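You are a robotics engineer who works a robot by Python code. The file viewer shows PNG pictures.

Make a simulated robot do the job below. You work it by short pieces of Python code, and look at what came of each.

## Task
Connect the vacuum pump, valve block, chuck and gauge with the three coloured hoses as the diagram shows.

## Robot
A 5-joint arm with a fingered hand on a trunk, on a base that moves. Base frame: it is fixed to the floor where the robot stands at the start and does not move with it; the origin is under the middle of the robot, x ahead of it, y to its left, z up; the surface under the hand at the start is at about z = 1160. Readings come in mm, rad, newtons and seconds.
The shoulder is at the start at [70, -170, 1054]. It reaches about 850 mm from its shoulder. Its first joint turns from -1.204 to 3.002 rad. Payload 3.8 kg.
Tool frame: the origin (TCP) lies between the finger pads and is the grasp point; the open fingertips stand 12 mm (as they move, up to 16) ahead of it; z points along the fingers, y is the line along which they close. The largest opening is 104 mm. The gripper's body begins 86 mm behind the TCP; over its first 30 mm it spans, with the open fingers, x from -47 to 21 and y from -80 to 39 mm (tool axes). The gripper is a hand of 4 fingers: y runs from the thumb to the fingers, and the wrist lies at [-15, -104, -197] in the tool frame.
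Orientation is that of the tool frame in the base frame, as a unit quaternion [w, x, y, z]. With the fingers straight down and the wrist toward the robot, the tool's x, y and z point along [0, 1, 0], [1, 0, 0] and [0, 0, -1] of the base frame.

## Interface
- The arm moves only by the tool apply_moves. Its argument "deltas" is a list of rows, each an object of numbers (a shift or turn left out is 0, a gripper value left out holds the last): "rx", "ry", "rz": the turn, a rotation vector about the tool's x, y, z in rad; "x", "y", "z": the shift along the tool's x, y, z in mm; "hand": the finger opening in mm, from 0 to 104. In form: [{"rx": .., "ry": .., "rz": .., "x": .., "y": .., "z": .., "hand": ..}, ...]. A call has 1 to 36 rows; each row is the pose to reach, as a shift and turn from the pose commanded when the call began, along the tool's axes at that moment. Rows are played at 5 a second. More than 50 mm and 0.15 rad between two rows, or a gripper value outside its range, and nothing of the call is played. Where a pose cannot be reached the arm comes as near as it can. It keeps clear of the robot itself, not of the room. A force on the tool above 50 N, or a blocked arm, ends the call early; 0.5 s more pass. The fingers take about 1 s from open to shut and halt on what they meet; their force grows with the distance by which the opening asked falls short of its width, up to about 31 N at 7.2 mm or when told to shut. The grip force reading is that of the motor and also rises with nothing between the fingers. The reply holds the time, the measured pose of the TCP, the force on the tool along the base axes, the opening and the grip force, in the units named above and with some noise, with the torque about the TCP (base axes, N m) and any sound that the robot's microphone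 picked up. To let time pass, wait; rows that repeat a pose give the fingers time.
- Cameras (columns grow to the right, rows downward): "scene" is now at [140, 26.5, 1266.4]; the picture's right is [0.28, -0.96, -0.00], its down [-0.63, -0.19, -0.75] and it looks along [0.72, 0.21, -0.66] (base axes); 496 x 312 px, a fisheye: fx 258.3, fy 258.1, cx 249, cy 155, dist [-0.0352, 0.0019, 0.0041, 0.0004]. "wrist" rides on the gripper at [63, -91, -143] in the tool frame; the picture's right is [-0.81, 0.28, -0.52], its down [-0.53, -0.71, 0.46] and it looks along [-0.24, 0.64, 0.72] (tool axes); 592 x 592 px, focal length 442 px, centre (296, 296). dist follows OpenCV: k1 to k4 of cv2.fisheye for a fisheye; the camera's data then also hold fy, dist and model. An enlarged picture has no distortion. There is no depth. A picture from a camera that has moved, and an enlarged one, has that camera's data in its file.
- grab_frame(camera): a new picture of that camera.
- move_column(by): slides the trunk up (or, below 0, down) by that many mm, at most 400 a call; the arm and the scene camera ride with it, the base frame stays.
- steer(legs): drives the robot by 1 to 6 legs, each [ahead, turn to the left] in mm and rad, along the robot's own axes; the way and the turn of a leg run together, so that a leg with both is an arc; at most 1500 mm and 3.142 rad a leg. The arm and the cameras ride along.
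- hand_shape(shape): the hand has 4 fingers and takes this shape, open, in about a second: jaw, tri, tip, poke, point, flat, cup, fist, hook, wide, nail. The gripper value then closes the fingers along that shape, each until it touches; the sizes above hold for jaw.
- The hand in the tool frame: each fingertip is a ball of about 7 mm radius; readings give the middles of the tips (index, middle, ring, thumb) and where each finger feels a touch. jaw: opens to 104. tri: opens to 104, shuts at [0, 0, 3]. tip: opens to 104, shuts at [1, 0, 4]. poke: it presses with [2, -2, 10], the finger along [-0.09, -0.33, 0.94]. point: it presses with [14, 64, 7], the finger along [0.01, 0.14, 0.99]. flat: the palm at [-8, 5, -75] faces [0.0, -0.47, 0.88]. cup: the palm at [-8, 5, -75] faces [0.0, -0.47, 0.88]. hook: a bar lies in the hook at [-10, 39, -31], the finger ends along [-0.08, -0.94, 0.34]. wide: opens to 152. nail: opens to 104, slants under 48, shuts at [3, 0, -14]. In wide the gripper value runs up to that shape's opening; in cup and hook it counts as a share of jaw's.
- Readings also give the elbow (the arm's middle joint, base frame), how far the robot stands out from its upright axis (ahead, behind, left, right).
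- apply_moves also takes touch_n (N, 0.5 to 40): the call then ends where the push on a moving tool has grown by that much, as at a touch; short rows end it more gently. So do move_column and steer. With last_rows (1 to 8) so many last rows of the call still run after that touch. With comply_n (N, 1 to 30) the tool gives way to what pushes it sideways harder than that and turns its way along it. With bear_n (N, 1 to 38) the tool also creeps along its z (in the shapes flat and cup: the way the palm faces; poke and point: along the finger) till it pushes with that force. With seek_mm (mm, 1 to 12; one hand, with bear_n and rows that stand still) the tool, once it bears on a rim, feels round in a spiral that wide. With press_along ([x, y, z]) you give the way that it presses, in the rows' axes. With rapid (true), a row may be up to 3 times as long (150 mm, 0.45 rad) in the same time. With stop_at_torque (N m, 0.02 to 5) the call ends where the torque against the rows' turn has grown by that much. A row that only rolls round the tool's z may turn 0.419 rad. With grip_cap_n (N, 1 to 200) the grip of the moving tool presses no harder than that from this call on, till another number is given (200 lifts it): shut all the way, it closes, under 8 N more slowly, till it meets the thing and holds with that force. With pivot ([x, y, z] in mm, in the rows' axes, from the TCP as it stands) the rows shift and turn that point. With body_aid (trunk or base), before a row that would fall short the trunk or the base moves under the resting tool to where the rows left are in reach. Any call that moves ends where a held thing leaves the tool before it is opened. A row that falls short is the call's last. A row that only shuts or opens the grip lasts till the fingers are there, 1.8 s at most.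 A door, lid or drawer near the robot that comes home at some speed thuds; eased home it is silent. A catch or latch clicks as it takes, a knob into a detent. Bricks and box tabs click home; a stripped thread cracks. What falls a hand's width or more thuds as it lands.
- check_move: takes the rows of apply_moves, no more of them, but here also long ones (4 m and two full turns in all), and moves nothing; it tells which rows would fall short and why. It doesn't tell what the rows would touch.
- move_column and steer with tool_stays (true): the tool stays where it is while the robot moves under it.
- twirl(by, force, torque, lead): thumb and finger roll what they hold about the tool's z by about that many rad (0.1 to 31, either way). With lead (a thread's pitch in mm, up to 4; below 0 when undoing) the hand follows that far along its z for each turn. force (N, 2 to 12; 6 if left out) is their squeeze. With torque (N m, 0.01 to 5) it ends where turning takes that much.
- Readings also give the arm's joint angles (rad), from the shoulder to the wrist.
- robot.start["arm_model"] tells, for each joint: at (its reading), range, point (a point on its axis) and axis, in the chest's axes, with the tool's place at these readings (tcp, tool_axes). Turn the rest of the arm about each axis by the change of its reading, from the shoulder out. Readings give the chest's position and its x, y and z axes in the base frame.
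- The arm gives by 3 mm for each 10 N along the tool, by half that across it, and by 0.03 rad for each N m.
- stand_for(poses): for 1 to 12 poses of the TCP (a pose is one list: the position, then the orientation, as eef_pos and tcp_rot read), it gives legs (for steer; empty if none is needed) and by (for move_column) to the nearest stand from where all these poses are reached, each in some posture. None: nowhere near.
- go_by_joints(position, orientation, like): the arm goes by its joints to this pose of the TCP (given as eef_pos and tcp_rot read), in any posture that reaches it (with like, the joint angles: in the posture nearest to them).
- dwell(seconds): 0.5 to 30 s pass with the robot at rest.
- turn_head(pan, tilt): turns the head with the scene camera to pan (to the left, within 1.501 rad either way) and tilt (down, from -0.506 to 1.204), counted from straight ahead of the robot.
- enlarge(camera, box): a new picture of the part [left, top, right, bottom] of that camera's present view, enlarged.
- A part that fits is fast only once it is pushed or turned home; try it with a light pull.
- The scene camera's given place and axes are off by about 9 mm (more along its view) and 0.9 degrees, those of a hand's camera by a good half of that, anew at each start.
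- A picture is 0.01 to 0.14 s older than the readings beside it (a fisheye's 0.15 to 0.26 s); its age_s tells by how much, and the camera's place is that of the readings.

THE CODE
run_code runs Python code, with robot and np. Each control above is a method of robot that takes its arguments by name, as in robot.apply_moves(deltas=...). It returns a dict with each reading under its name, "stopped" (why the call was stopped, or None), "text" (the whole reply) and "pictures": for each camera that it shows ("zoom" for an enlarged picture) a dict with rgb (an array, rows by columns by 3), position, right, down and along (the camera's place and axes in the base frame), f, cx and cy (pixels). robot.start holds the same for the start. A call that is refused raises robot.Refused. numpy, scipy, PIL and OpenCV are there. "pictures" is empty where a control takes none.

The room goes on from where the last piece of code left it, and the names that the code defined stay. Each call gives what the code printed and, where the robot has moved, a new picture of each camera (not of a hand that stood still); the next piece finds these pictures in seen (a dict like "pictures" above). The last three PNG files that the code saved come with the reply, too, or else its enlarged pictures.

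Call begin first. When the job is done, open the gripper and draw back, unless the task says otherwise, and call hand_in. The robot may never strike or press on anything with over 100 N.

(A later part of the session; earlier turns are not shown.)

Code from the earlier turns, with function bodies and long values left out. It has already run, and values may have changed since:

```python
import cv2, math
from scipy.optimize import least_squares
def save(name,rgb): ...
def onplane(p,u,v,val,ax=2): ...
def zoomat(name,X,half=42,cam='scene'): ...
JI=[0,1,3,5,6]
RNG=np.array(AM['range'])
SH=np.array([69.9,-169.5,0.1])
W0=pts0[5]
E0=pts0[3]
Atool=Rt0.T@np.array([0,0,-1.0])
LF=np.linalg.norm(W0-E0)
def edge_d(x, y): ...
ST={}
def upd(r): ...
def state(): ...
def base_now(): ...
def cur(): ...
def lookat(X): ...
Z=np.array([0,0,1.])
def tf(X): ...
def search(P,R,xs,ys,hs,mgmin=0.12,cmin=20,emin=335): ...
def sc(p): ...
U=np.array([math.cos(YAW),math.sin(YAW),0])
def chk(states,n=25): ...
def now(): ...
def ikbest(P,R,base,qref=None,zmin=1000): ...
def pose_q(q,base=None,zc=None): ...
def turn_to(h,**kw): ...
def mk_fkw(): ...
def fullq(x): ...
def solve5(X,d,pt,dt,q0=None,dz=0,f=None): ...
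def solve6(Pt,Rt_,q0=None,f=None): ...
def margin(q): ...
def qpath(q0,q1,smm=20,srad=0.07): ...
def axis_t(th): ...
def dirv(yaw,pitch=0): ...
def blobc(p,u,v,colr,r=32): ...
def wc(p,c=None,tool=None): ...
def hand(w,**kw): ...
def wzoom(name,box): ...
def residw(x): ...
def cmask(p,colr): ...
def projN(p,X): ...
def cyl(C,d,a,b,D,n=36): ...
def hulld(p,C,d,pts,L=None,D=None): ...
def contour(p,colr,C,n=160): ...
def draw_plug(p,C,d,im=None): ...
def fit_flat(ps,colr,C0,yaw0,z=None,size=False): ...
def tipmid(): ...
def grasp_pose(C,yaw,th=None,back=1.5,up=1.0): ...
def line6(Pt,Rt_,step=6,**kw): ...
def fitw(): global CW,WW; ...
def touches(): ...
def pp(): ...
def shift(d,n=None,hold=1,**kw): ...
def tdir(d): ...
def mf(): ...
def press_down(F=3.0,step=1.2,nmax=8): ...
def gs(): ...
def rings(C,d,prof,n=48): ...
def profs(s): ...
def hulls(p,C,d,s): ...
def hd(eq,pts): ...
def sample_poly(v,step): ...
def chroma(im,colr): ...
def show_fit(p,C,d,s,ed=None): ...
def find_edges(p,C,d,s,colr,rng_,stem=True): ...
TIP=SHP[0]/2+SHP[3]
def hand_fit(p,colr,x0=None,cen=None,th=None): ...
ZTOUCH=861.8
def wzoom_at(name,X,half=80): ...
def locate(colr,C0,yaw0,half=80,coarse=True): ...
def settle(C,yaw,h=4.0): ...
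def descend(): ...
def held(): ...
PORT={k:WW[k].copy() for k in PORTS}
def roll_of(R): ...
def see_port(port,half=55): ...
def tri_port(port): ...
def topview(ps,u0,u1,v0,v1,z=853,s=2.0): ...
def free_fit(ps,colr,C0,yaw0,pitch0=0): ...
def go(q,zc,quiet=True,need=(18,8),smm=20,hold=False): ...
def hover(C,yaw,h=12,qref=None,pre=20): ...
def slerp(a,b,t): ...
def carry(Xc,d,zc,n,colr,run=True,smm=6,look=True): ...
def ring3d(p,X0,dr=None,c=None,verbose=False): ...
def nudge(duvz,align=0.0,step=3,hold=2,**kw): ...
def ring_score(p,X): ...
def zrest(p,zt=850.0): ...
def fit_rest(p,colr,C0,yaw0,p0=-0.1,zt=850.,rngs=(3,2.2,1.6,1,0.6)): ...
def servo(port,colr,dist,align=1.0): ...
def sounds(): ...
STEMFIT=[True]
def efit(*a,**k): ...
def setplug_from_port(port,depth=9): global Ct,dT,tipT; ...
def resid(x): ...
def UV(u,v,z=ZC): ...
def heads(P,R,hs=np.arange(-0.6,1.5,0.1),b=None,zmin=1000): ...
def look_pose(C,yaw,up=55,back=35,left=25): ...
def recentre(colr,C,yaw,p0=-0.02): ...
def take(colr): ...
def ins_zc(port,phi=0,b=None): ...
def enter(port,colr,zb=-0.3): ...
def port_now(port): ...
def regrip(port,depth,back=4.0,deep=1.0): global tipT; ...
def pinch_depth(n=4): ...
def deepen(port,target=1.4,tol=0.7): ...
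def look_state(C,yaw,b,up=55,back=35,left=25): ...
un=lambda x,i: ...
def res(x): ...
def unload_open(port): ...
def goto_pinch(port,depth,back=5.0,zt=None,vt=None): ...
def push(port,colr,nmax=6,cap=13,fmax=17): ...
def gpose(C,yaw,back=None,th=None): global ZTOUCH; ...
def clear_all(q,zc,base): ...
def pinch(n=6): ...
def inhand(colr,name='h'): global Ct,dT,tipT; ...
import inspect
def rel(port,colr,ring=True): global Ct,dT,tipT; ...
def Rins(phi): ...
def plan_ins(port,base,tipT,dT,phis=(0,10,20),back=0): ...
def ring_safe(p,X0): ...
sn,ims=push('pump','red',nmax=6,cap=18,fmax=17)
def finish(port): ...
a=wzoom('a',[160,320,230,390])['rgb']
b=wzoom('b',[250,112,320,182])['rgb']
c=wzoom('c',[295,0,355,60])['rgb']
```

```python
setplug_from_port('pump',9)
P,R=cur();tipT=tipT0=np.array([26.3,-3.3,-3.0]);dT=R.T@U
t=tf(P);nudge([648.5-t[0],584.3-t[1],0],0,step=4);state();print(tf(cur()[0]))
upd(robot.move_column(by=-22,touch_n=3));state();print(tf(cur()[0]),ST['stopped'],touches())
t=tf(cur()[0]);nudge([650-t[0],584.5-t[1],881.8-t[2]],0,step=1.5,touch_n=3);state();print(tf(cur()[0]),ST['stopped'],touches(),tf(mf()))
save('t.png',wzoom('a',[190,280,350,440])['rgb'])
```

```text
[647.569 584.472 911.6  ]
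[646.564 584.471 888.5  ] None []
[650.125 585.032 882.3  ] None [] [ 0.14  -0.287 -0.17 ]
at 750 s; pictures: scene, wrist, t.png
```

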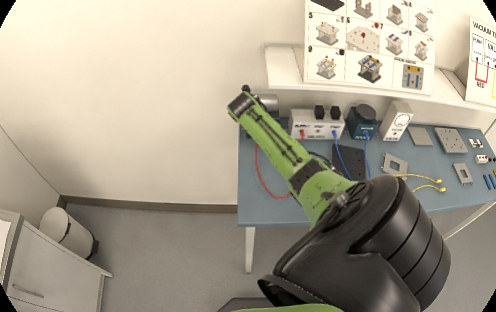

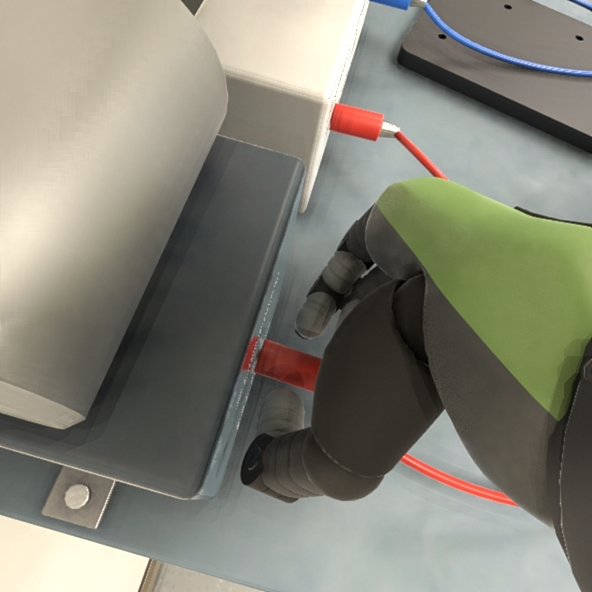

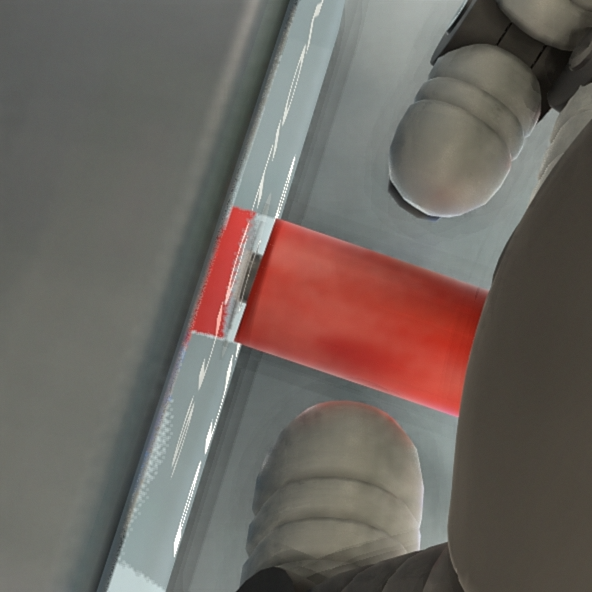

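```python
upd(robot.apply_moves(deltas=[{'hand':0}]*3,grip_cap_n=8));state();gs();print(tf(mf()))
upd(robot.apply_moves(deltas=[{'hand':0}]*2,grip_cap_n=17));gs()
ims=[]
for i in range(7):
    F=tf(mf());nudge([1.5,float(np.clip(F[1]*0.2,-.8,.8)),float(np.clip(F[2]*0.15,-.5,.5))],0,step=0.8);F=tf(mf());print('seat F',F.round(1),sounds(),tf(cur()[0]).round(1),touches())
    if F[0]<-12: break
ims.append(wzoom('a',[225,320,305,400])['rgb'])
for i in range(5):
    nudge([-1.5,0,0],0,step=0.8);F=tf(mf());print(F.round(1))
    if F[0]>-4.5: break
upd(robot.apply_moves(deltas=[{'hand':w} for w in (14,20,28,28)],grip_cap_n=8));gs()
ims.append(wzoom('a',[225,320,305,400])['rgb'])
save('t.png',np.hstack(ims))
```

```text
w 8.1 F 7.8 [3.4, 10.0, -14.1] [2.9, -13.3, -14.6] ['touch: [[2.9, 5.2, -13.3], -, -, [3.6, -8.2, -14.1]]'] None
[ 0.22   1.007 -0.15 ]
w 6.2 F 17.4 [4.7, 8.9, -13.1] [1.7, -12.8, -15.5] ['touch: [[4.1, 5.4, -11.1], -, -, [4.1, -7.8, -11.4]]'] None
seat F [-2.9 -1.6  0.2] [] [651.  585.3 882.9] ['touch: [[4.8, 5.3, -11.6], -, -, [3.8, -7.9, -12.0]]']
seat F [-6.3 -0.1  0. ] [] [651.3 585.3 883. ] ['touch: [[4.9, 4.6, -12.1], -, -, [3.6, -7.1, -12.2]]']
seat F [-8.2  0.3  0.3] [] [650.9 584.1 881.4] ['touch: [[3.8, 5.5, -12.7], -, -, [6.0, -8.0, -12.9]]']
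seat F [-10.2   0.    0.6] [] [651.4 584.2 881.3] ['touch: [[4.9, 5.2, -12.8], -, -, [4.4, -8.3, -12.3]]']
seat F [-12.4   0.2   0.3] [] [651.5 586.  882.9] ['touch: [[4.9, 5.1, -12.2], -, -, [5.3, -8.2, -11.9]]']
[-11.   -0.5   1. ]
[-9.  -0.7  0.8]
[-5.2 -0.3  0.8]
[-3.  -0.9 -0. ]
w 27.8 F 0.0 [2.0, 21.4, -13.8] [2.2, -21.7, -15.2] [] None
at 764 s; pictures: scene, wrist, t.png
```

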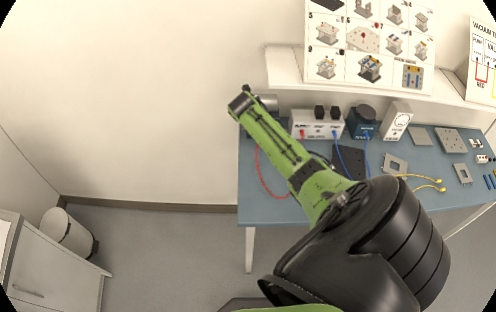

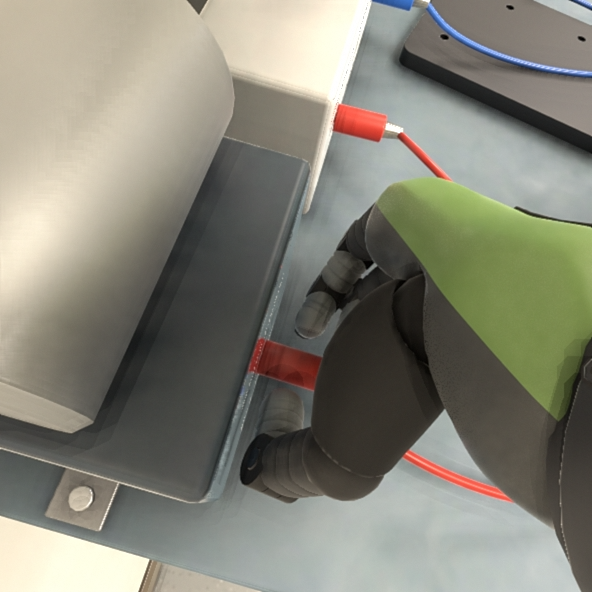

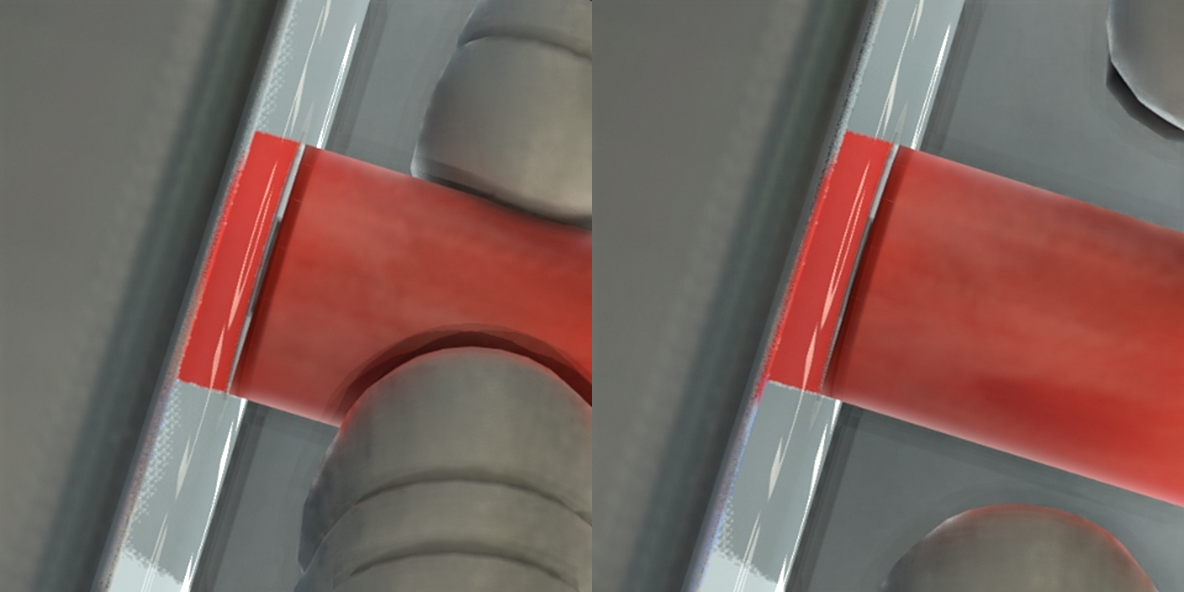

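```python
nudge([-3,0,8],0,step=2,touch_n=4);print(tf(mf()),touches(),ST['stopped'])
upd(robot.move_column(by=25,touch_n=4));print(ST['stopped'])
nudge([-50,0,15],0,step=6);state();print(tf(cur()[0]))
upd(robot.move_column(by=30,touch_n=4));print(ST['stopped'])
lookat(np.array([430,-60,850.]))
```

```text
[0.031 0.285 0.17 ] [] None
None
[598.572 584.934 930.8  ]
None
at 775 s; pictures: scene, wrist
```

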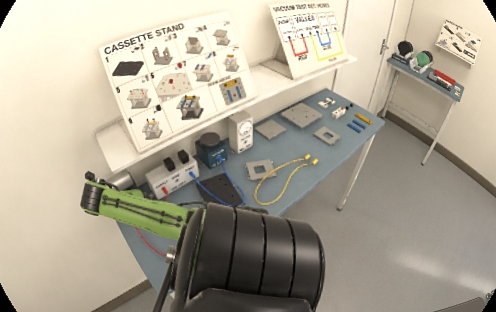

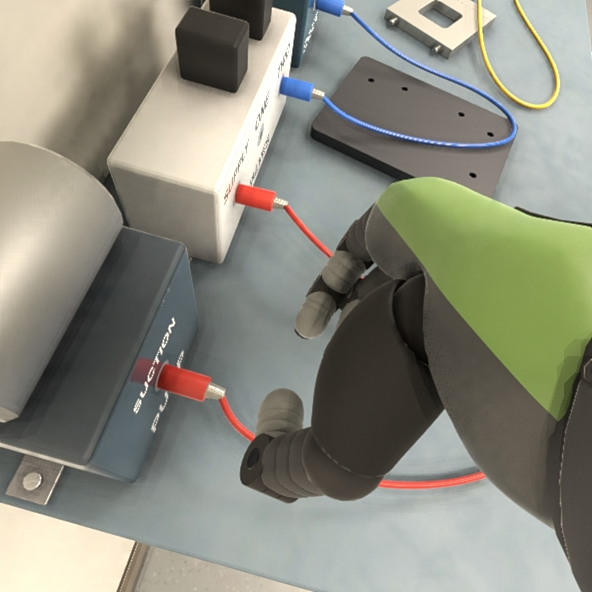

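```python
z=zoomat('y',np.array([480,-20,850.]),60)
tv=topview([sc('y')],330,700,-260,330,z=853,s=1.8)[0]
save('t.png',tv);save('t2.png',z['rgb'] if isinstance(z,dict) else z)
```

```text
at 775 s; pictures: t.png, t2.png
```

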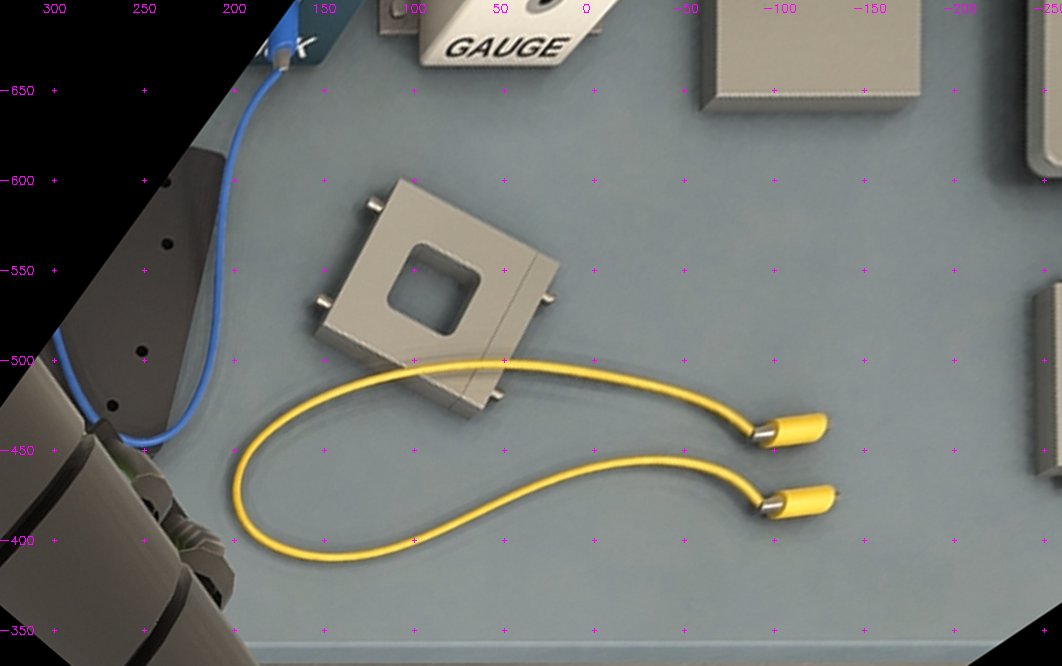

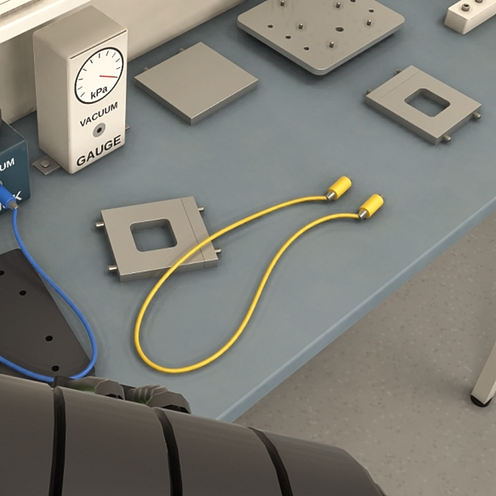

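```python
import time
print(RNG[JI],Atool,SH)
CA=UV(459,-112,857);CB=UV(419,-116,857);yA=-1.58
t0=time.time()
for th in (15,25):
    Pg,Rg=gpose(CA,yA,th=math.radians(th))
    out=search(Pg,Rg,np.arange(-250,131,50),np.arange(-500,601,100),np.arange(-1.2,1.7,0.15),mgmin=0.1,cmin=15)
    out=[o for o in out if o['zc']>1000]
    print(th,len(out),time.time()-t0)
    for o in sorted(out,key=lambda o:-o['mg'])[:25]: print('  ',[float(x) for x in o['b']],o['q'][JI],o['zc'],o['mg'],o['c'])
```

```text
[[-1.152  2.967]
 [-0.401  2.566]
 [ 0.035  2.513]
 [-2.007  2.007]
 [-3.002  3.002]] [0.    0.602 0.799] [  69.9 -169.5    0.1]
15 4 0.7595179080963135
   [50.0, 500.0, 0.15] [ 0.8   0.92  0.34 -1.77  2.51] 1222 0.23 47
   [0.0, 400.0, 0.15] [ 0.76  0.71  0.39 -1.8   2.73] 1293 0.21 47
   [-50.0, -200.0, 0.3] [ 0.97 -0.15  0.17 -1.83 -2.59] 1340 0.14 47
   [-50.0, 0.0, 0.3] [ 0.79  0.15  0.19 -1.67 -2.89] 1426 0.11 47
25 5 1.4530539512634277
   [50.0, 500.0, 0.15] [ 0.63  0.87  0.49 -1.75  2.7 ] 1250 0.26 39
   [-50.0, 0.0, 0.45] [ 0.66  0.24  0.34 -1.76 -2.76] 1431 0.24 39
   [0.0, 500.0, 0.3] [ 0.74  1.05  0.41 -1.82  2.61] 1165 0.19 39
   [-100.0, 400.0, 0.6] [ 0.84  1.19  0.18 -1.83  2.68] 1134 0.15 39
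   [0.0, 400.0, 0.3] [ 0.68  0.77  0.18 -1.55  2.89] 1335 0.11 39
at 775 s; pictures: none, as the robot has not moved
```

```python
print(LF,E0-SH,W0-E0)
res=[]
Pg,Rg=gpose(CA,yA,th=math.radians(24))
t0=time.time()
out=search(Pg,Rg,np.arange(-120,111,25),np.arange(-100,601,50),np.arange(-0.3,1.0,0.05),mgmin=0.15,cmin=15)
out=[o for o in out if o['zc']>1000];print(len(out),time.time()-t0)
for o in sorted(out,key=lambda o:-o['mg'])[:60]: print('  ',[float(x) for x in o['b']],o['q'][JI],o['zc'],o['mg'],o['c'],round(edge_d(*o['b'][:2])))
```

```text
285.06076545185937 [  29.594    0.046 -339.495] [ -29.689   -0.066 -283.51 ]
31 2.140852928161621
   [55.0, 500.0, 0.15] [ 0.65  0.86  0.43 -1.7   2.69] 1262 0.3 40 341
   [55.0, 550.0, 0.25] [ 0.75  1.09  0.31 -1.7   2.52] 1168 0.28 40 347
   [-20.0, -50.0, 0.45] [ 0.65  0.15  0.28 -1.69 -2.68] 1457 0.25 40 356
   [30.0, 500.0, 0.25] [ 0.72  0.96  0.28 -1.65  2.66] 1237 0.25 40 366
   [5.0, 450.0, 0.25] [ 0.69  0.85  0.33 -1.69  2.76] 1273 0.24 40 386
   [5.0, 500.0, 0.3] [ 0.75  1.04  0.35 -1.77  2.61] 1180 0.24 40 391
   [-20.0, 450.0, 0.3] [ 0.73  0.92  0.36 -1.77  2.72] 1227 0.23 40 410
   [30.0, 500.0, 0.2] [ 0.69  0.93  0.45 -1.78  2.65] 1219 0.23 40 366
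   [55.0, 500.0, 0.2] [ 0.68  0.89  0.27 -1.59  2.69] 1276 0.23 40 341
   [5.0, 0.0, 0.4] [ 0.48  0.17  0.56 -1.78 -2.73] 1469 0.22 40 336
   [30.0, 450.0, 0.15] [ 0.61  0.77  0.55 -1.79  2.78] 1284 0.22 40 361
   [-70.0, 0.0, 0.45] [ 0.73  0.26  0.3  -1.78 -2.79] 1411 0.21 40 411
   [-45.0, -50.0, 0.45] [ 0.67  0.17  0.37 -1.8  -2.7 ] 1427 0.21 40 380
   [30.0, 450.0, 0.2] [ 0.64  0.79  0.35 -1.64  2.79] 1307 0.21 40 361
   [-45.0, 450.0, 0.4] [ 0.79  1.05  0.3  -1.8   2.67] 1177 0.2 40 435
   [55.0, 450.0, 0.1] [ 0.55  0.73  0.6  -1.77  2.8 ] 1308 0.2 40 336
   [-45.0, 400.0, 0.35] [ 0.74  0.86  0.28 -1.72  2.82] 1264 0.18 40 430
   [-20.0, 50.0, 0.4] [ 0.6   0.26  0.32 -1.66 -2.82] 1462 0.18 40 366
   [-20.0, 450.0, 0.35] [ 0.76  0.96  0.21 -1.67  2.72] 1238 0.18 40 410
   [5.0, 500.0, 0.35] [ 0.77  1.08  0.21 -1.68  2.6 ] 1190 0.18 40 391
   [55.0, 450.0, 0.15] [ 0.59  0.74  0.39 -1.62  2.82] 1334 0.18 40 336
   [55.0, 450.0, 0.2] [ 0.63  0.77  0.21 -1.5   2.82] 1344 0.18 40 336
   [-95.0, 400.0, 0.55] [ 0.84  1.14  0.22 -1.84  2.69] 1148 0.17 40 479
   [-70.0, 400.0, 0.4] [ 0.78  0.95  0.34 -1.84  2.77] 1210 0.17 40 455
   [5.0, 450.0, 0.2] [ 0.66  0.83  0.53 -1.83  2.75] 1249 0.17 40 386
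   [-70.0, 400.0, 0.45] [ 0.8   0.98  0.2  -1.74  2.77] 1219 0.16 40 455
   [-45.0, 50.0, 0.4] [ 0.61  0.28  0.42 -1.77 -2.84] 1432 0.16 40 391
   [-45.0, 400.0, 0.3] [ 0.71  0.84  0.45 -1.85  2.81] 1245 0.16 40 430
   [-45.0, 0.0, 0.45] [ 0.72  0.24  0.19 -1.65 -2.77] 1441 0.15 40 386
   [-20.0, 400.0, 0.25] [ 0.66  0.77  0.45 -1.79  2.85] 1287 0.15 40 405
   [55.0, 550.0, 0.3] [ 0.77  1.13  0.19 -1.62  2.51] 1173 0.15 40 347
at 775 s; pictures: none, as the robot has not moved
```

```python
Ct=np.array([5.9,-1.6,-11.7]);dT=np.array([0.904,-0.043,0.426]);dT/=np.linalg.norm(dT);tipT=Ct+TIP*dT
bN=np.array([45,490,0.2])
for port in ('one','gauge'):
    for phi in (0,10,20):
        R=Rins(phi);print(port,'phi',phi)
        heads(PORT[port]+9*U-R@tipT,R,hs=np.arange(-0.6,1.21,0.1),b=bN)
for C in (CA,CB):
    Pg,Rg=gpose(C,yA,th=math.radians(24));print('pick');heads(Pg,Rg,hs=np.arange(-0.1,0.5,0.025),b=bN)
```

```text
one phi 0
  h 0.70 [ 0.03  0.74  1.66 -1.91  2.46] 1298 0.1 (31, 6, 'pump', 'valve')
  h 0.80 [-0.08  0.7   1.41 -1.64  2.61] 1393 0.37 (31, 6, 'pump', 'valve')
  h 0.90 [-0.1   0.67  1.14 -1.42  2.7 ] 1460 0.3 (31, 6, 'pump', 'valve')
one phi 10
  h 0.60 [ 0.1   0.61  1.57 -1.72  2.42] 1339 0.28 (34, 6, 'valve', 'valve')
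  h 0.70 [ 0.01  0.6   1.3  -1.44  2.55] 1431 0.45 (34, 6, 'valve', 'valve')
one phi 20
  h 0.40 [ 0.32  0.47  1.69 -1.85  2.21] 1268 0.15 (24, 6, 'shelf', 'valve')
  h 0.50 [ 0.17  0.47  1.35 -1.42  2.37] 1411 0.59 (24, 6, 'shelf', 'valve')
gauge phi 0
  h 0.20 [ 0.27  0.75  1.28 -1.35  1.93] 1294 0.66 (22, 5, 'gauge', 'gauge')
  h 0.30 [ 0.17  0.76  1.06 -1.13  2.07] 1370 0.88 (22, 5, 'gauge', 'gauge')
  h 0.40 [ 0.12  0.77  0.82 -0.93  2.17] 1422 0.79 (22, 5, 'gauge', 'gauge')
  h 0.50 [ 0.13  0.77  0.55 -0.74  2.24] 1457 0.52 (22, 5, 'gauge', 'gauge')
  h 0.60 [ 0.21  0.79  0.2  -0.51  2.25] 1473 0.17 (22, 5, 'gauge', 'gauge')
gauge phi 10
  h -0.00 [ 0.55  0.55  1.24 -1.44  1.68] 1253 0.56 (22, 5, 'gauge', 'gauge')
  h -0.00 [ 0.91  0.62  1.42 -1.92  1.47] 1033 0.08 (-31, 5, 'table', 'gauge')
  h 0.10 [ 0.45  0.57  0.91 -1.08  1.82] 1374 0.88 (22, 5, 'gauge', 'gauge')
  h 0.20 [ 0.46  0.6   0.58 -0.8   1.89] 1437 0.55 (22, 5, 'gauge', 'gauge')
  h 0.30 [ 0.56  0.65  0.18 -0.54  1.9 ] 1465 0.15 (21, 5, 'shelf', 'gauge')
gauge phi 20
  h -0.10 [ 0.77  0.37  0.49 -0.9   1.62] 1390 0.46 (22, 5, 'gauge', 'gauge')
pick
  h 0.12 [ 0.63  0.85  0.6  -1.84  2.68] 1236 0.16 (40, -2, 'table', 'table')
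  h 0.15 [ 0.64  0.85  0.49 -1.76  2.7 ] 1256 0.25 (40, -2, 'table', 'table')
  h 0.17 [ 0.66  0.86  0.39 -1.68  2.71] 1268 0.3 (40, -2, 'table', 'table')
  h 0.20 [ 0.67  0.88  0.31 -1.62  2.71] 1275 0.27 (40, -2, 'table', 'table')
  h 0.22 [ 0.69  0.89  0.23 -1.57  2.71] 1279 0.2 (40, -2, 'table', 'table')
  h 0.25 [ 0.71  0.91  0.16 -1.53  2.7 ] 1281 0.13 (40, -2, 'table', 'table')
  h 0.27 [ 0.72  0.93  0.1  -1.49  2.7 ] 1280 0.06 (40, -2, 'table', 'table')
pick
  h 0.02 [ 0.54  0.78  0.76 -1.88  2.71] 1261 0.13 (40, -2, 'table', 'table')
  h 0.05 [ 0.55  0.77  0.63 -1.77  2.73] 1287 0.23 (40, -2, 'table', 'table')
  h 0.07 [ 0.57  0.77  0.52 -1.69  2.74] 1305 0.26 (40, -2, 'table', 'table')
  h 0.10 [ 0.58  0.78  0.42 -1.62  2.75] 1317 0.26 (40, -2, 'table', 'table')
  h 0.12 [ 0.6   0.79  0.33 -1.55  2.75] 1324 0.25 (40, -2, 'table', 'table')
  h 0.15 [ 0.62  0.81  0.25 -1.5   2.75] 1329 0.21 (40, -2, 'table', 'table')
  h 0.17 [ 0.64  0.82  0.17 -1.45  2.75] 1330 0.13 (40, -2, 'table', 'table')
  h 0.20 [ 0.66  0.84  0.09 -1.4   2.74] 1330 0.06 (40, -2, 'table', 'table')
at 775 s; pictures: none, as the robot has not moved
```

```python
qT=np.array([-0.25,0.6,0,1.85,0,-1.6,2.4]);b0=np.array(base_now());zT=1440
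P,R=pose_q(qT,b0,zT);print(tf(P),np.hypot(*(P[:2]-b0[:2])))
hd=math.atan2(490-b0[1],45-b0[0]);dist=math.hypot(490-b0[1],45-b0[0]);print(hd,dist)
sts=[(qT,zT,b0),(qT,zT,np.r_[b0[:2],hd]),(qT,zT,np.array([45,490,hd])),(qT,zT,np.array([45,490,0.16]))]
print(chk(sts,40),chk([now(),(qT,now()[1],b0),(qT,zT,b0)]),chk([now(),(now()[0],zT,b0),(qT,zT,b0)]))
```

```text
[497.084 541.961 938.798] 563.706364220031
-1.1807564980108545 124.66294557726441
[(63, 'shelf', 0, np.float64(0.03)), (91, 'table', 0, np.float64(0.0))] [(24, 'shelf', 0, np.float64(0.0)), (51, 'table', 0, np.float64(1.0))] [(12, 'shelf', 0, np.float64(0.83)), (55, 'pump', 0, np.float64(0.0))]
at 775 s; pictures: none, as the robot has not moved
```

```python
qT=np.array([-0.3,0.6,0,2.1,0,-1.7,2.4]);zT=1440
P,R=pose_q(qT,b0,zT);print(tf(P),np.hypot(*(P[:2]-b0[:2])))
sts=[(qT,zT,b0),(qT,zT,np.r_[b0[:2],hd]),(qT,zT,np.array([45,490,hd])),(qT,zT,np.array([45,490,0.16]))]
w=chk(sts,40);print(w);assert w[0][0]>40 and w[1][0]>60
go(qT,zT);print(tf(cur()[0]),np.array(ST['joint angles'])[JI])
r=turn_to(hd);print(base_now(),r['stopped'])
b=base_now();d=(np.array([45,490])-b[:2])@np.array([math.cos(b[2]),math.sin(b[2])])
r=upd(robot.steer(legs=[[float(d),0]]));print(base_now(),r['stopped'])
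r=turn_to(0.16);print(base_now(),r['stopped'],edge_d(*base_now()[:2]))
lookat(np.array([450,-100,850.]))
```

```text
[466.003 577.62  988.57 ] 529.9821192167799
[(93, 'shelf', 2, np.float64(1.0)), (140, 'table', 0, np.float64(0.0))]
[466.482 577.176 987.4  ] [-0.304  0.599  2.098 -1.695  2.402]
(-1.6, 602.8, -1.2167540303633821) None
(38.2, 495.1, -1.2160872014642616) None
(39.8, 492.4, 0.1325911823191216) None 355.6193649605696
at 789 s; pictures: scene, wrist
```

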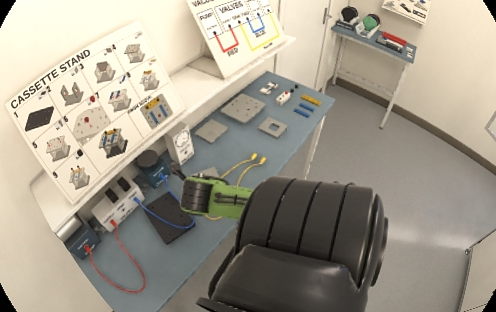

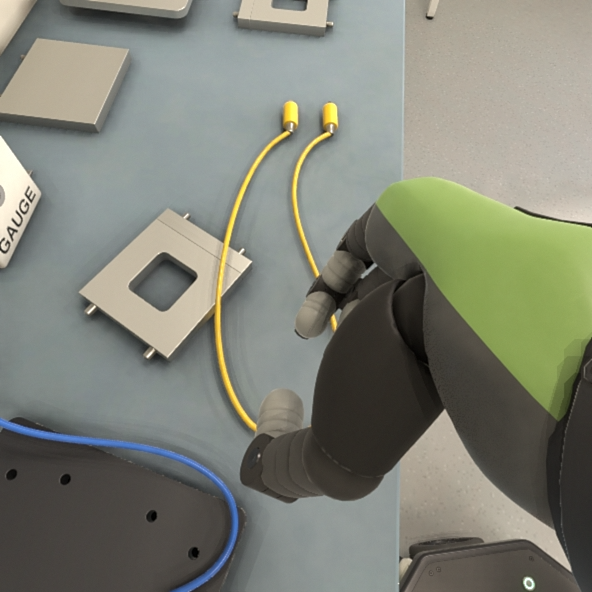

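```python
STEMFIT[0]=True
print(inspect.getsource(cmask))
state();p=wzoom('y',[260,70,360,170]);pc=wc(p)
print(tf(onplane(pc,(290-260)*5.92,(114-70)*5.92,857)),tf(onplane(pc,(331-260)*5.92,(116-70)*5.92,857)))
THW=math.radians(24)
CA=onplane(pc,(290-260)*5.92,(114-70)*5.92,857);CB=onplane(pc,(331-260)*5.92,(116-70)*5.92,857)
CA,yA,pA,imA=fit_rest(p,'yellow',CA,-1.58,-0.02);CB,yB,pB,imB=fit_rest(p,'yellow',CB,-1.58,-0.02)
save('t.png',np.hstack([imA,imB]))
Pg,Rg=gpose(CA,yA);heads(Pg,Rg,hs=np.arange(0.0,0.5,0.025))
```

```text
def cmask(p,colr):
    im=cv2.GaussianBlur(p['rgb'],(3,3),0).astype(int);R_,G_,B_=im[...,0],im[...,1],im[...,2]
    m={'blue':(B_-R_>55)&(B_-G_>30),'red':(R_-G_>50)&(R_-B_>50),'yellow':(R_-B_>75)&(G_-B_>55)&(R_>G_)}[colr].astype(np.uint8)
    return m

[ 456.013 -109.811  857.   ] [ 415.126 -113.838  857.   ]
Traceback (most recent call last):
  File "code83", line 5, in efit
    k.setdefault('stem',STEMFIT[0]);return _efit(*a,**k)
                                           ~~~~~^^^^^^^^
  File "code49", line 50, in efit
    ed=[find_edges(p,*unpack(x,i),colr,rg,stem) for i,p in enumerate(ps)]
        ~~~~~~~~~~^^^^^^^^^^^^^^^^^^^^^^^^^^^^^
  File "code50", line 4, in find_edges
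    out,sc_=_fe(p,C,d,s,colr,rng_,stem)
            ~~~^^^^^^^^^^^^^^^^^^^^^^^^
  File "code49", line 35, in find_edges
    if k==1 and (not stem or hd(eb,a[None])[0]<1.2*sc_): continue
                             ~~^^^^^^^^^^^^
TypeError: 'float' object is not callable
at 789 s; pictures: scene, wrist, 1184_zoom.png
```

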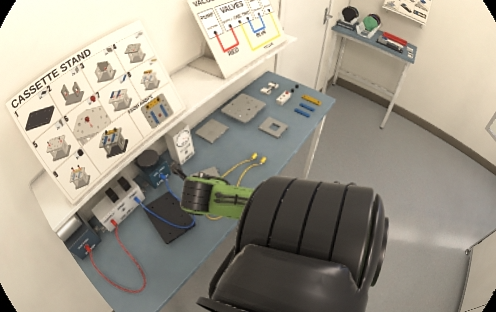

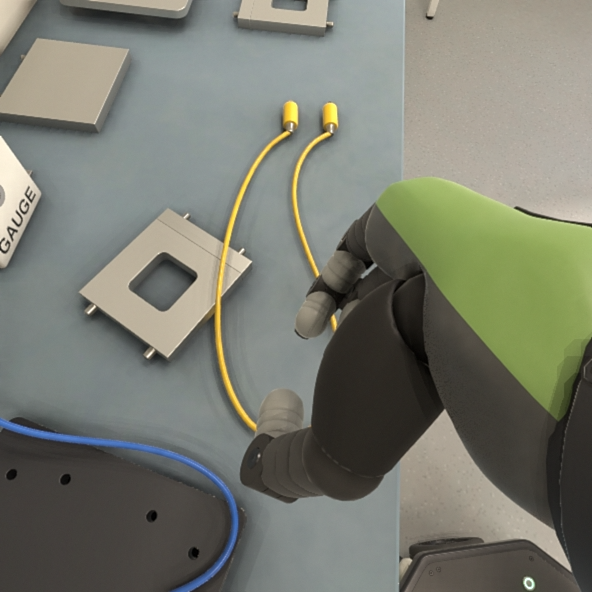

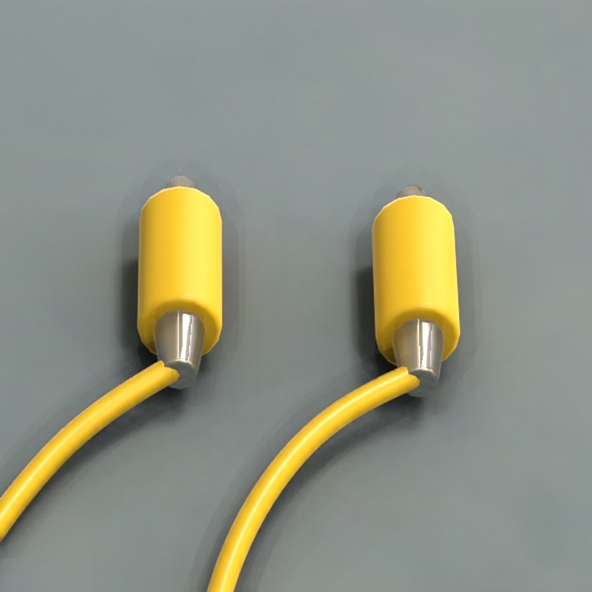

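```python
# find other overwritten helper functions
def hd(eq,pts): return (pts@eq[:,:2].T+eq[:,2]).max(1)
CA=onplane(pc,180,272,857);CB=onplane(pc,415,280,857)
CA,yA,pA,imA=fit_rest(p,'yellow',CA,-1.58,-0.02);CB,yB,pB,imB=fit_rest(p,'yellow',CB,-1.58,-0.02)
save('t.png',np.hstack([imA,imB]))
Pg,Rg=gpose(CA,yA);heads(Pg,Rg,hs=np.arange(0.0,0.5,0.025))
```

```text
plug [ 442.1 -152.1  857. ] [ 455.2 -106.8  857. ] yaw -1.562 pitch -0.1 rel tips [ 302.    -0.7 -144. ] [99, 8]
plug [ 402.5 -152.6  857.3] [ 415.9 -111.2  857.3] yaw -1.569 pitch -1.4 rel tips [ 302.4  -38.1 -143.7] [103, 7]
  h 0.12 [ 0.62  0.84  0.61 -1.83  2.69] 1243 0.18 (40, -2, 'table', 'table')
  h 0.15 [ 0.63  0.84  0.5  -1.74  2.7 ] 1263 0.26 (40, -2, 'table', 'table')
  h 0.18 [ 0.64  0.85  0.4  -1.67  2.71] 1275 0.3 (40, -2, 'table', 'table')
  h 0.20 [ 0.66  0.86  0.31 -1.61  2.71] 1282 0.28 (40, -2, 'table', 'table')
  h 0.23 [ 0.68  0.88  0.24 -1.56  2.71] 1286 0.2 (40, -2, 'table', 'table')
  h 0.25 [ 0.69  0.9   0.16 -1.51  2.7 ] 1288 0.13 (40, -2, 'table', 'table')
  h 0.28 [ 0.71  0.92  0.1  -1.47  2.7 ] 1288 0.06 (40, -2, 'table', 'table')
at 789 s; pictures: t.png
```

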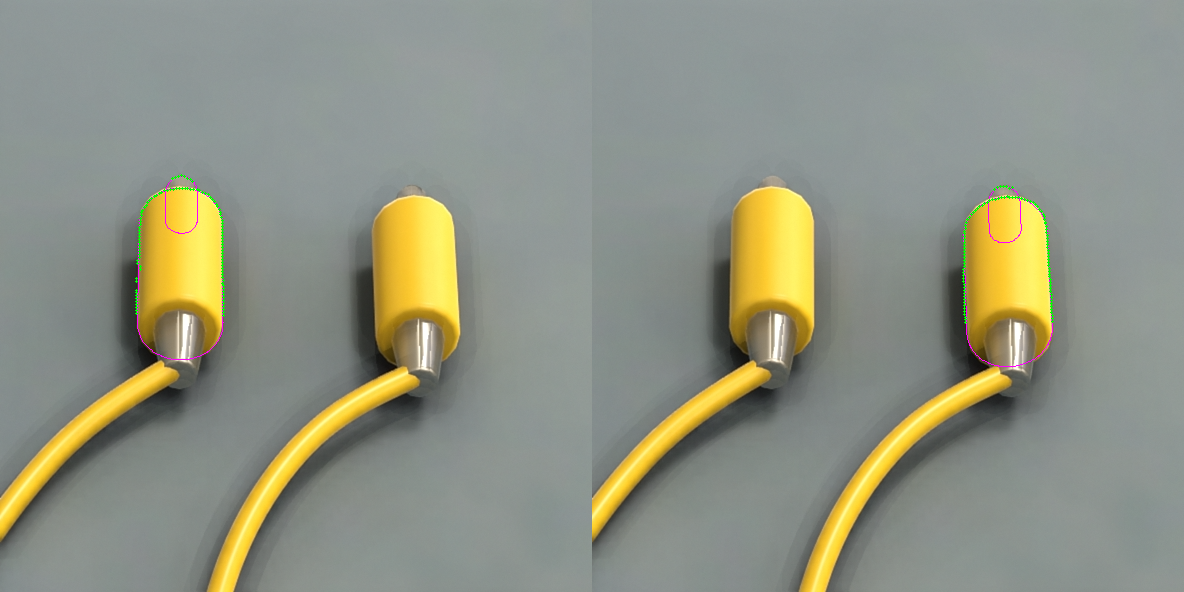

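```python
THW=math.radians(26)
turn_to(0.175);print(base_now())
hand(26);print(ST['fingertips'])
Pg,Rg=gpose(CA,yA);print(ikbest(Pg,Rg,base_now()))
hover(CA,yA,h=30,pre=30)
CA,yA,pA,im=fit_rest(wzoom_at('v3',CA,80),'yellow',CA,yA,-0.01);save('t.png',im)
```

```text
(41.4, 493.7, 0.1772327310093664)
[[2.5, 20.2, -13.7], [-9.0, -2.4, -47.6], [-24.8, -7.4, -56.0], [1.9, -20.7, -14.9]]
(array([ 0.608,  0.846,  0.   ,  0.434,  0.   , -1.672,  2.742]), 1278.4638473611622, np.float64(0.2598504042659986))
hover q [ 0.61  0.85  0.45 -1.69  2.74] 1304 margin 0.26
hover err [ 1.8  0.6 29.6] [ 0.2 -0.  -0. ] None
plug [ 443.5 -150.6  858.3] [ 456.4 -105.1  858.3] yaw -1.609 pitch 6.4 rel tips [  2.5  -0.5 -30.9] [20, 13]
at 800 s; pictures: scene, wrist, t.png
```

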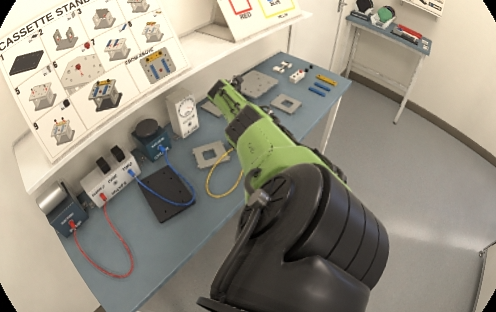

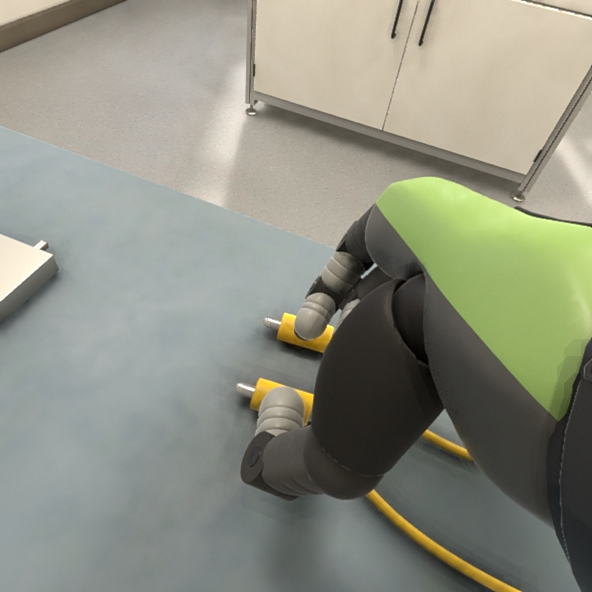

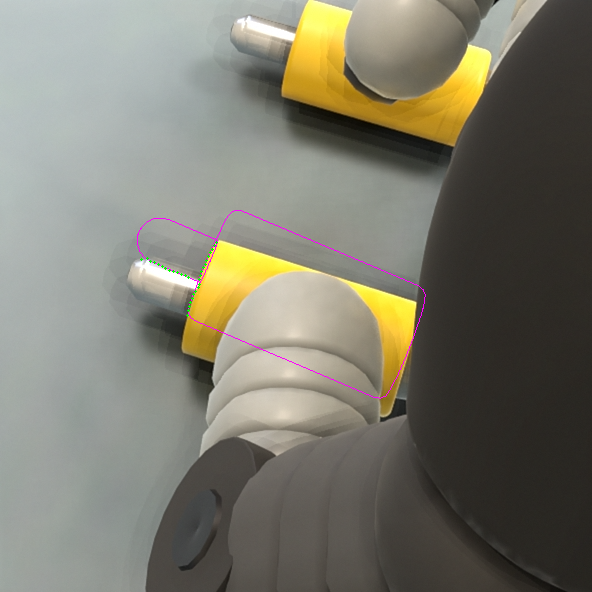

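```python
state();v=wzoom_at('v3',CA,80);pc=wc(v)
C0=onplane(pc,300,325,857);print(C0)
CA,yA,pA,im=fit_rest(v,'yellow',C0,-1.57,-0.01)
C1=onplane(pc,388,75,857);CB2,yB2,pB2,im2=fit_rest(v,'yellow',C1,-1.57,-0.01)
save('t.png',np.hstack([im,im2]))
```

```text
[ 446.381 -148.894  857.   ]
plug [ 446.2 -150.3  857.3] [ 459.1 -104.5  857.3] yaw -1.575 pitch -1.6 rel tips [  2.2   2.2 -31.9] [63, 32]
plug [ 406.4 -150.8  857.1] [ 419.5 -109.1  857.1] yaw -1.557 pitch -0.5 rel tips [  2.3 -37.8 -32.1] [63, 36]
at 800 s; pictures: scene, wrist, t.png
```

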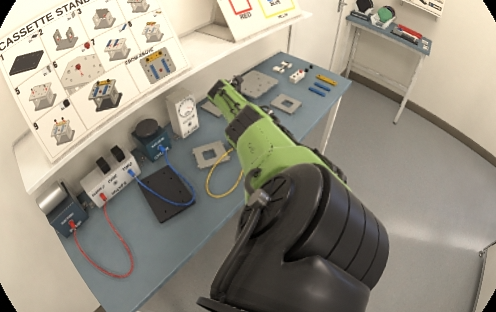

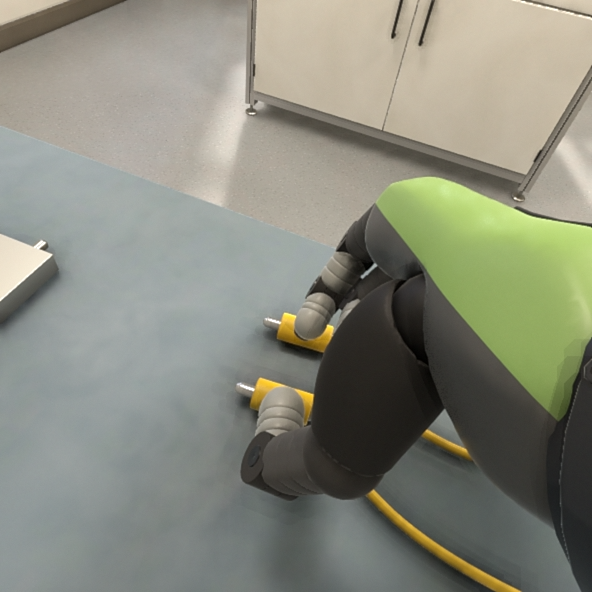

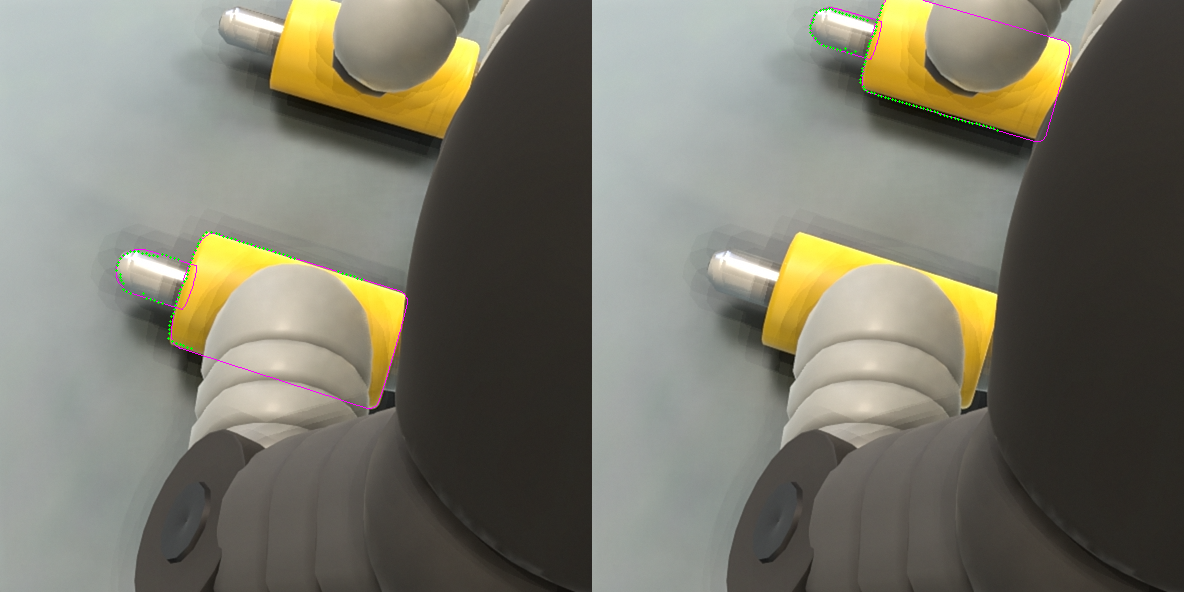

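```python
def roll_about(R,d):
    y=R[:,1];l=np.cross(Z,d);l/=np.linalg.norm(l);return math.degrees(math.atan2(-(y@Z),-(y@l)))
def solve_hz(C,d,h,zc,q0,Ct_,dT_,b=None):
    b=base_now() if b is None else b;bb=np.array([b[0],b[1],h])
    def rs(x):
        P,R=pose_q(fullq(x),bb,zc);return np.r_[P+R@Ct_-C,200*(R@dT_-d)]
    s=least_squares(rs,np.array(q0)[JI],method='lm');q=fullq(s.x);return q,np.linalg.norm(s.fun),roll_about(pose_q(q,bb,zc)[1],d),bb
def plan_route(wps,q0,h0,z0,Ct_,dT_,dh=(0,0.04,0.08,0.12),dz=(-30,-15,0,15,30,45),beam=12,rollt=8,hend=None):
    B=[(0,[(np.array(q0),z0,h0,0,None)])]
    for k,(C,yw) in enumerate(wps):
        N={}
        for cost,path in B:
            q,z,h=path[-1][:3]
            for a in dh:
                for c in dz:
                    if z+c>1460: continue
                    qq,e,rl,bb=solve_hz(C,dirv(yw),h+a,z+c,q,Ct_,dT_)
                    if e>0.1: continue
                    m=margin(qq);cl=clear_all(qq,z+c,bb)
                    if m<0.08 or cl[0]<15: continue
                    co=cost+((rl-rollt)/10)**2+(max(0,0.3-m)/0.08)**2+(max(0,35-cl[0])/10)**2+(np.abs(qq-q).max()/0.3)**2+(abs(a)>0)*0.15+(abs(c)>0)*0.05
                    key=(round(h+a,2),round(z+c))
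                    if key not in N or co<N[key][0]: N[key]=(co,path+[(qq,z+c,h+a,rl,cl)])
        B=sorted(N.values(),key=lambda x:x[0])[:beam]
        if not B: print('fail at',k);return None
    for (q,z,h,rl,cl),(C,yw) in zip(B[0][1][1:],wps): print(tf(C).round(0),'yaw %.2f'%yw,q[JI].round(2),round(z),'h %.2f roll %.0f'%(h,rl),cl)
    return B[0][1]
wps=[(UV(*c[:3]),c[3]) for c in [(452,-75,908,-1.4),(445,-35,918,-1.2),(445,10,930,-1.0),(450,60,940,-0.8),(460,110,945,-0.62),(475,160,945,-0.47),(495,210,945,-0.34),(515,260,945,-0.23),(535,310,940,-0.15),(555,355,930,-0.1),(580,387,915,-0.1),(616,387,895,-0.1)]]
Pg,Rg=gpose(CA,yA);s=ikbest(Pg+[0,0,43],Rg,base_now());t0=time.time()
route=plan_route(wps,s[0],base_now()[2],s[1],Ct,dT);print(time.time()-t0)
```

```text
[452. -75. 908.] yaw -1.40 [ 0.45  0.78  0.66 -1.77  2.73] 1351 h 0.18 roll -5 (49, 47, 'shelf', 'table')
[445. -35. 918.] yaw -1.20 [ 0.23  0.72  0.95 -1.79  2.72] 1396 h 0.18 roll -6 (55, 57, 'shelf', 'table')
[445.  10. 930.] yaw -1.00 [ 0.06  0.67  1.19 -1.72  2.73] 1441 h 0.18 roll -1 (64, 69, 'shelf', 'table')
[450.  60. 940.] yaw -0.80 [-0.07  0.64  1.43 -1.67  2.7 ] 1456 h 0.18 roll 4 (61, 78, 'shelf', 'table')
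[460. 110. 945.] yaw -0.62 [-0.14  0.61  1.6  -1.62  2.63] 1456 h 0.18 roll 9 (60, 83, 'shelf', 'table')
[475. 160. 945.] yaw -0.47 [-0.24  0.63  1.68 -1.62  2.65] 1456 h 0.30 roll 8 (55, 83, 'shelf', 'table')
[495. 210. 945.] yaw -0.34 [-0.27  0.63  1.72 -1.59  2.64] 1456 h 0.38 roll 9 (46, 83, 'shelf', 'table')
[515. 260. 945.] yaw -0.23 [-0.31  0.65  1.74 -1.6   2.66] 1456 h 0.50 roll 7 (38, 83, 'shelf', 'table')
[535. 310. 940.] yaw -0.15 [-0.32  0.65  1.72 -1.6   2.7 ] 1456 h 0.62 roll 6 (36, 78, 'shelf', 'table')
[555. 355. 930.] yaw -0.10 [-0.29  0.63  1.65 -1.58  2.7 ] 1456 h 0.70 roll 7 (39, 68, 'shelf', 'table')
[580. 387. 915.] yaw -0.10 [-0.17  0.61  1.63 -1.63  2.64] 1426 h 0.70 roll 8 (51, 53, 'shelf', 'table')
[616. 387. 895.] yaw -0.10 [-0.07  0.63  1.52 -1.62  2.57] 1396 h 0.70 roll 7 (49, 33, 'shelf', 'table')
8.829490661621094
at 800 s; pictures: none, as the robot has not moved
```

```python
hover(CA,yA,h=11,pre=15)
CA,yA,pA,im=recentre('yellow',CA,yA,-0.01);save('t.png',im);print(tf(cur()[0]),ZTOUCH,touches(),mf())
```

```text
hover q [ 0.61  0.85  0.47 -1.72  2.75] 1277 margin 0.26
hover err [-2.  -1.4  8.3] [-0.1  0.2  0.2] None
plug [ 445.8 -151.1  857.4] [ 458.7 -105.3  857.4] yaw -1.573 pitch -1.7 rel tips [  3.    1.2 -10.6] [78, 31]
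plug [ 445.2 -150.6  857.2] [ 458.1 -105.   857.2] yaw -1.562 pitch -0.9 rel tips [  4.5  -2.  -13.2] [74, 31]
plug [ 445.4 -150.4  857.2] [ 458.3 -104.7  857.2] yaw -1.568 pitch -1.1 rel tips [  4.2   0.7 -11.9] [75, 32]
[ 457.659 -105.392  855.2  ] 845.8401410582335 [] [-0.23 -0.08  0.15]
at 808 s; pictures: scene, wrist, t.png
```

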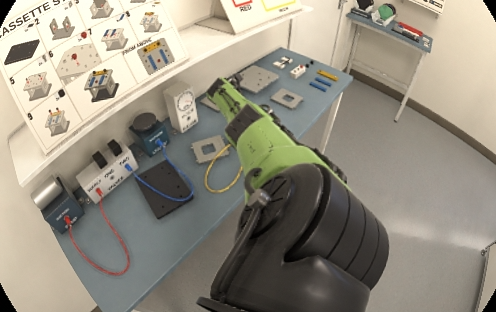

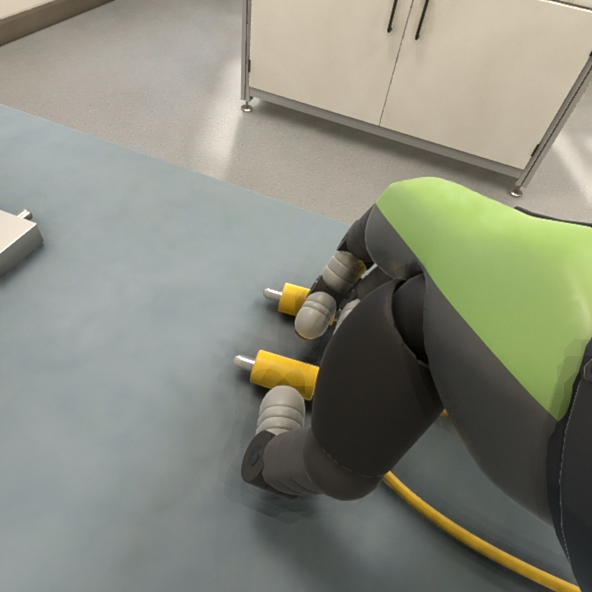

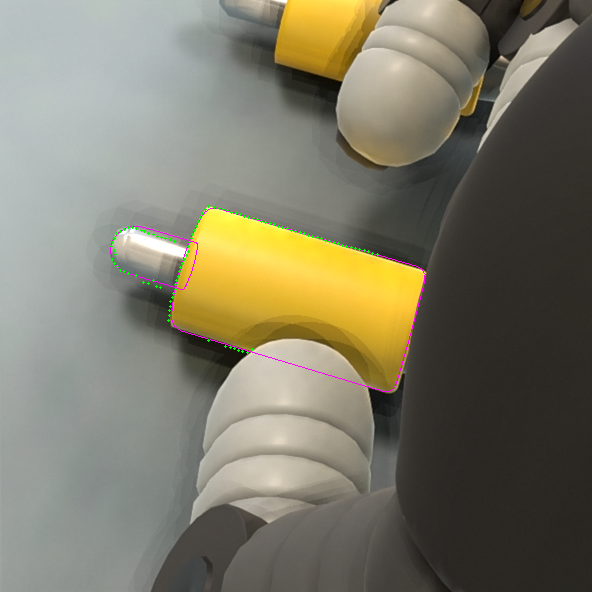

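```python
hand(22);print(ST['fingertips'])
d_=ZTOUCH+3-cur()[0][2]
upd(robot.move_column(by=float(d_),touch_n=2.5));state();print(ST['eef_pos'],ST['stopped'],touches(),mf())
if mf()[2]<1.2: descend()
P,R=cur();print('tip z',[(P+R@np.array(t))[2].round(1) for t in ST['fingertips']])
CA,yA,pA,im=fit_rest(wzoom_at('v3',CA,80),'yellow',CA,yA,-0.01);save('t.png',im)
```

```text
[[3.1, 19.0, -14.0], [-9.0, -4.3, -46.3], [-25.0, -6.9, -54.3], [2.4, -18.5, -14.9]]
[445.4, -151.2, 854.6] None ['touch: [[-2.7, 36.6, -15.5], -, -, -]'] [ 0.64 -0.16  1.07]
[443.9, -151.4, 851.7] [ 3.35 -2.65 16.05] ['touch: [[-1.0, 34.5, -13.0], -, -, -]']
tip z [np.float64(866.8), np.float64(889.3), np.float64(889.5), np.float64(865.7)]
plug [ 446.3 -151.   857.3] [ 459.3 -105.2  857.3] yaw -1.568 pitch -1.4 rel tips [ 4.1  0.9 -9. ] [73, 33]
at 812 s; pictures: scene, wrist, t.png
```

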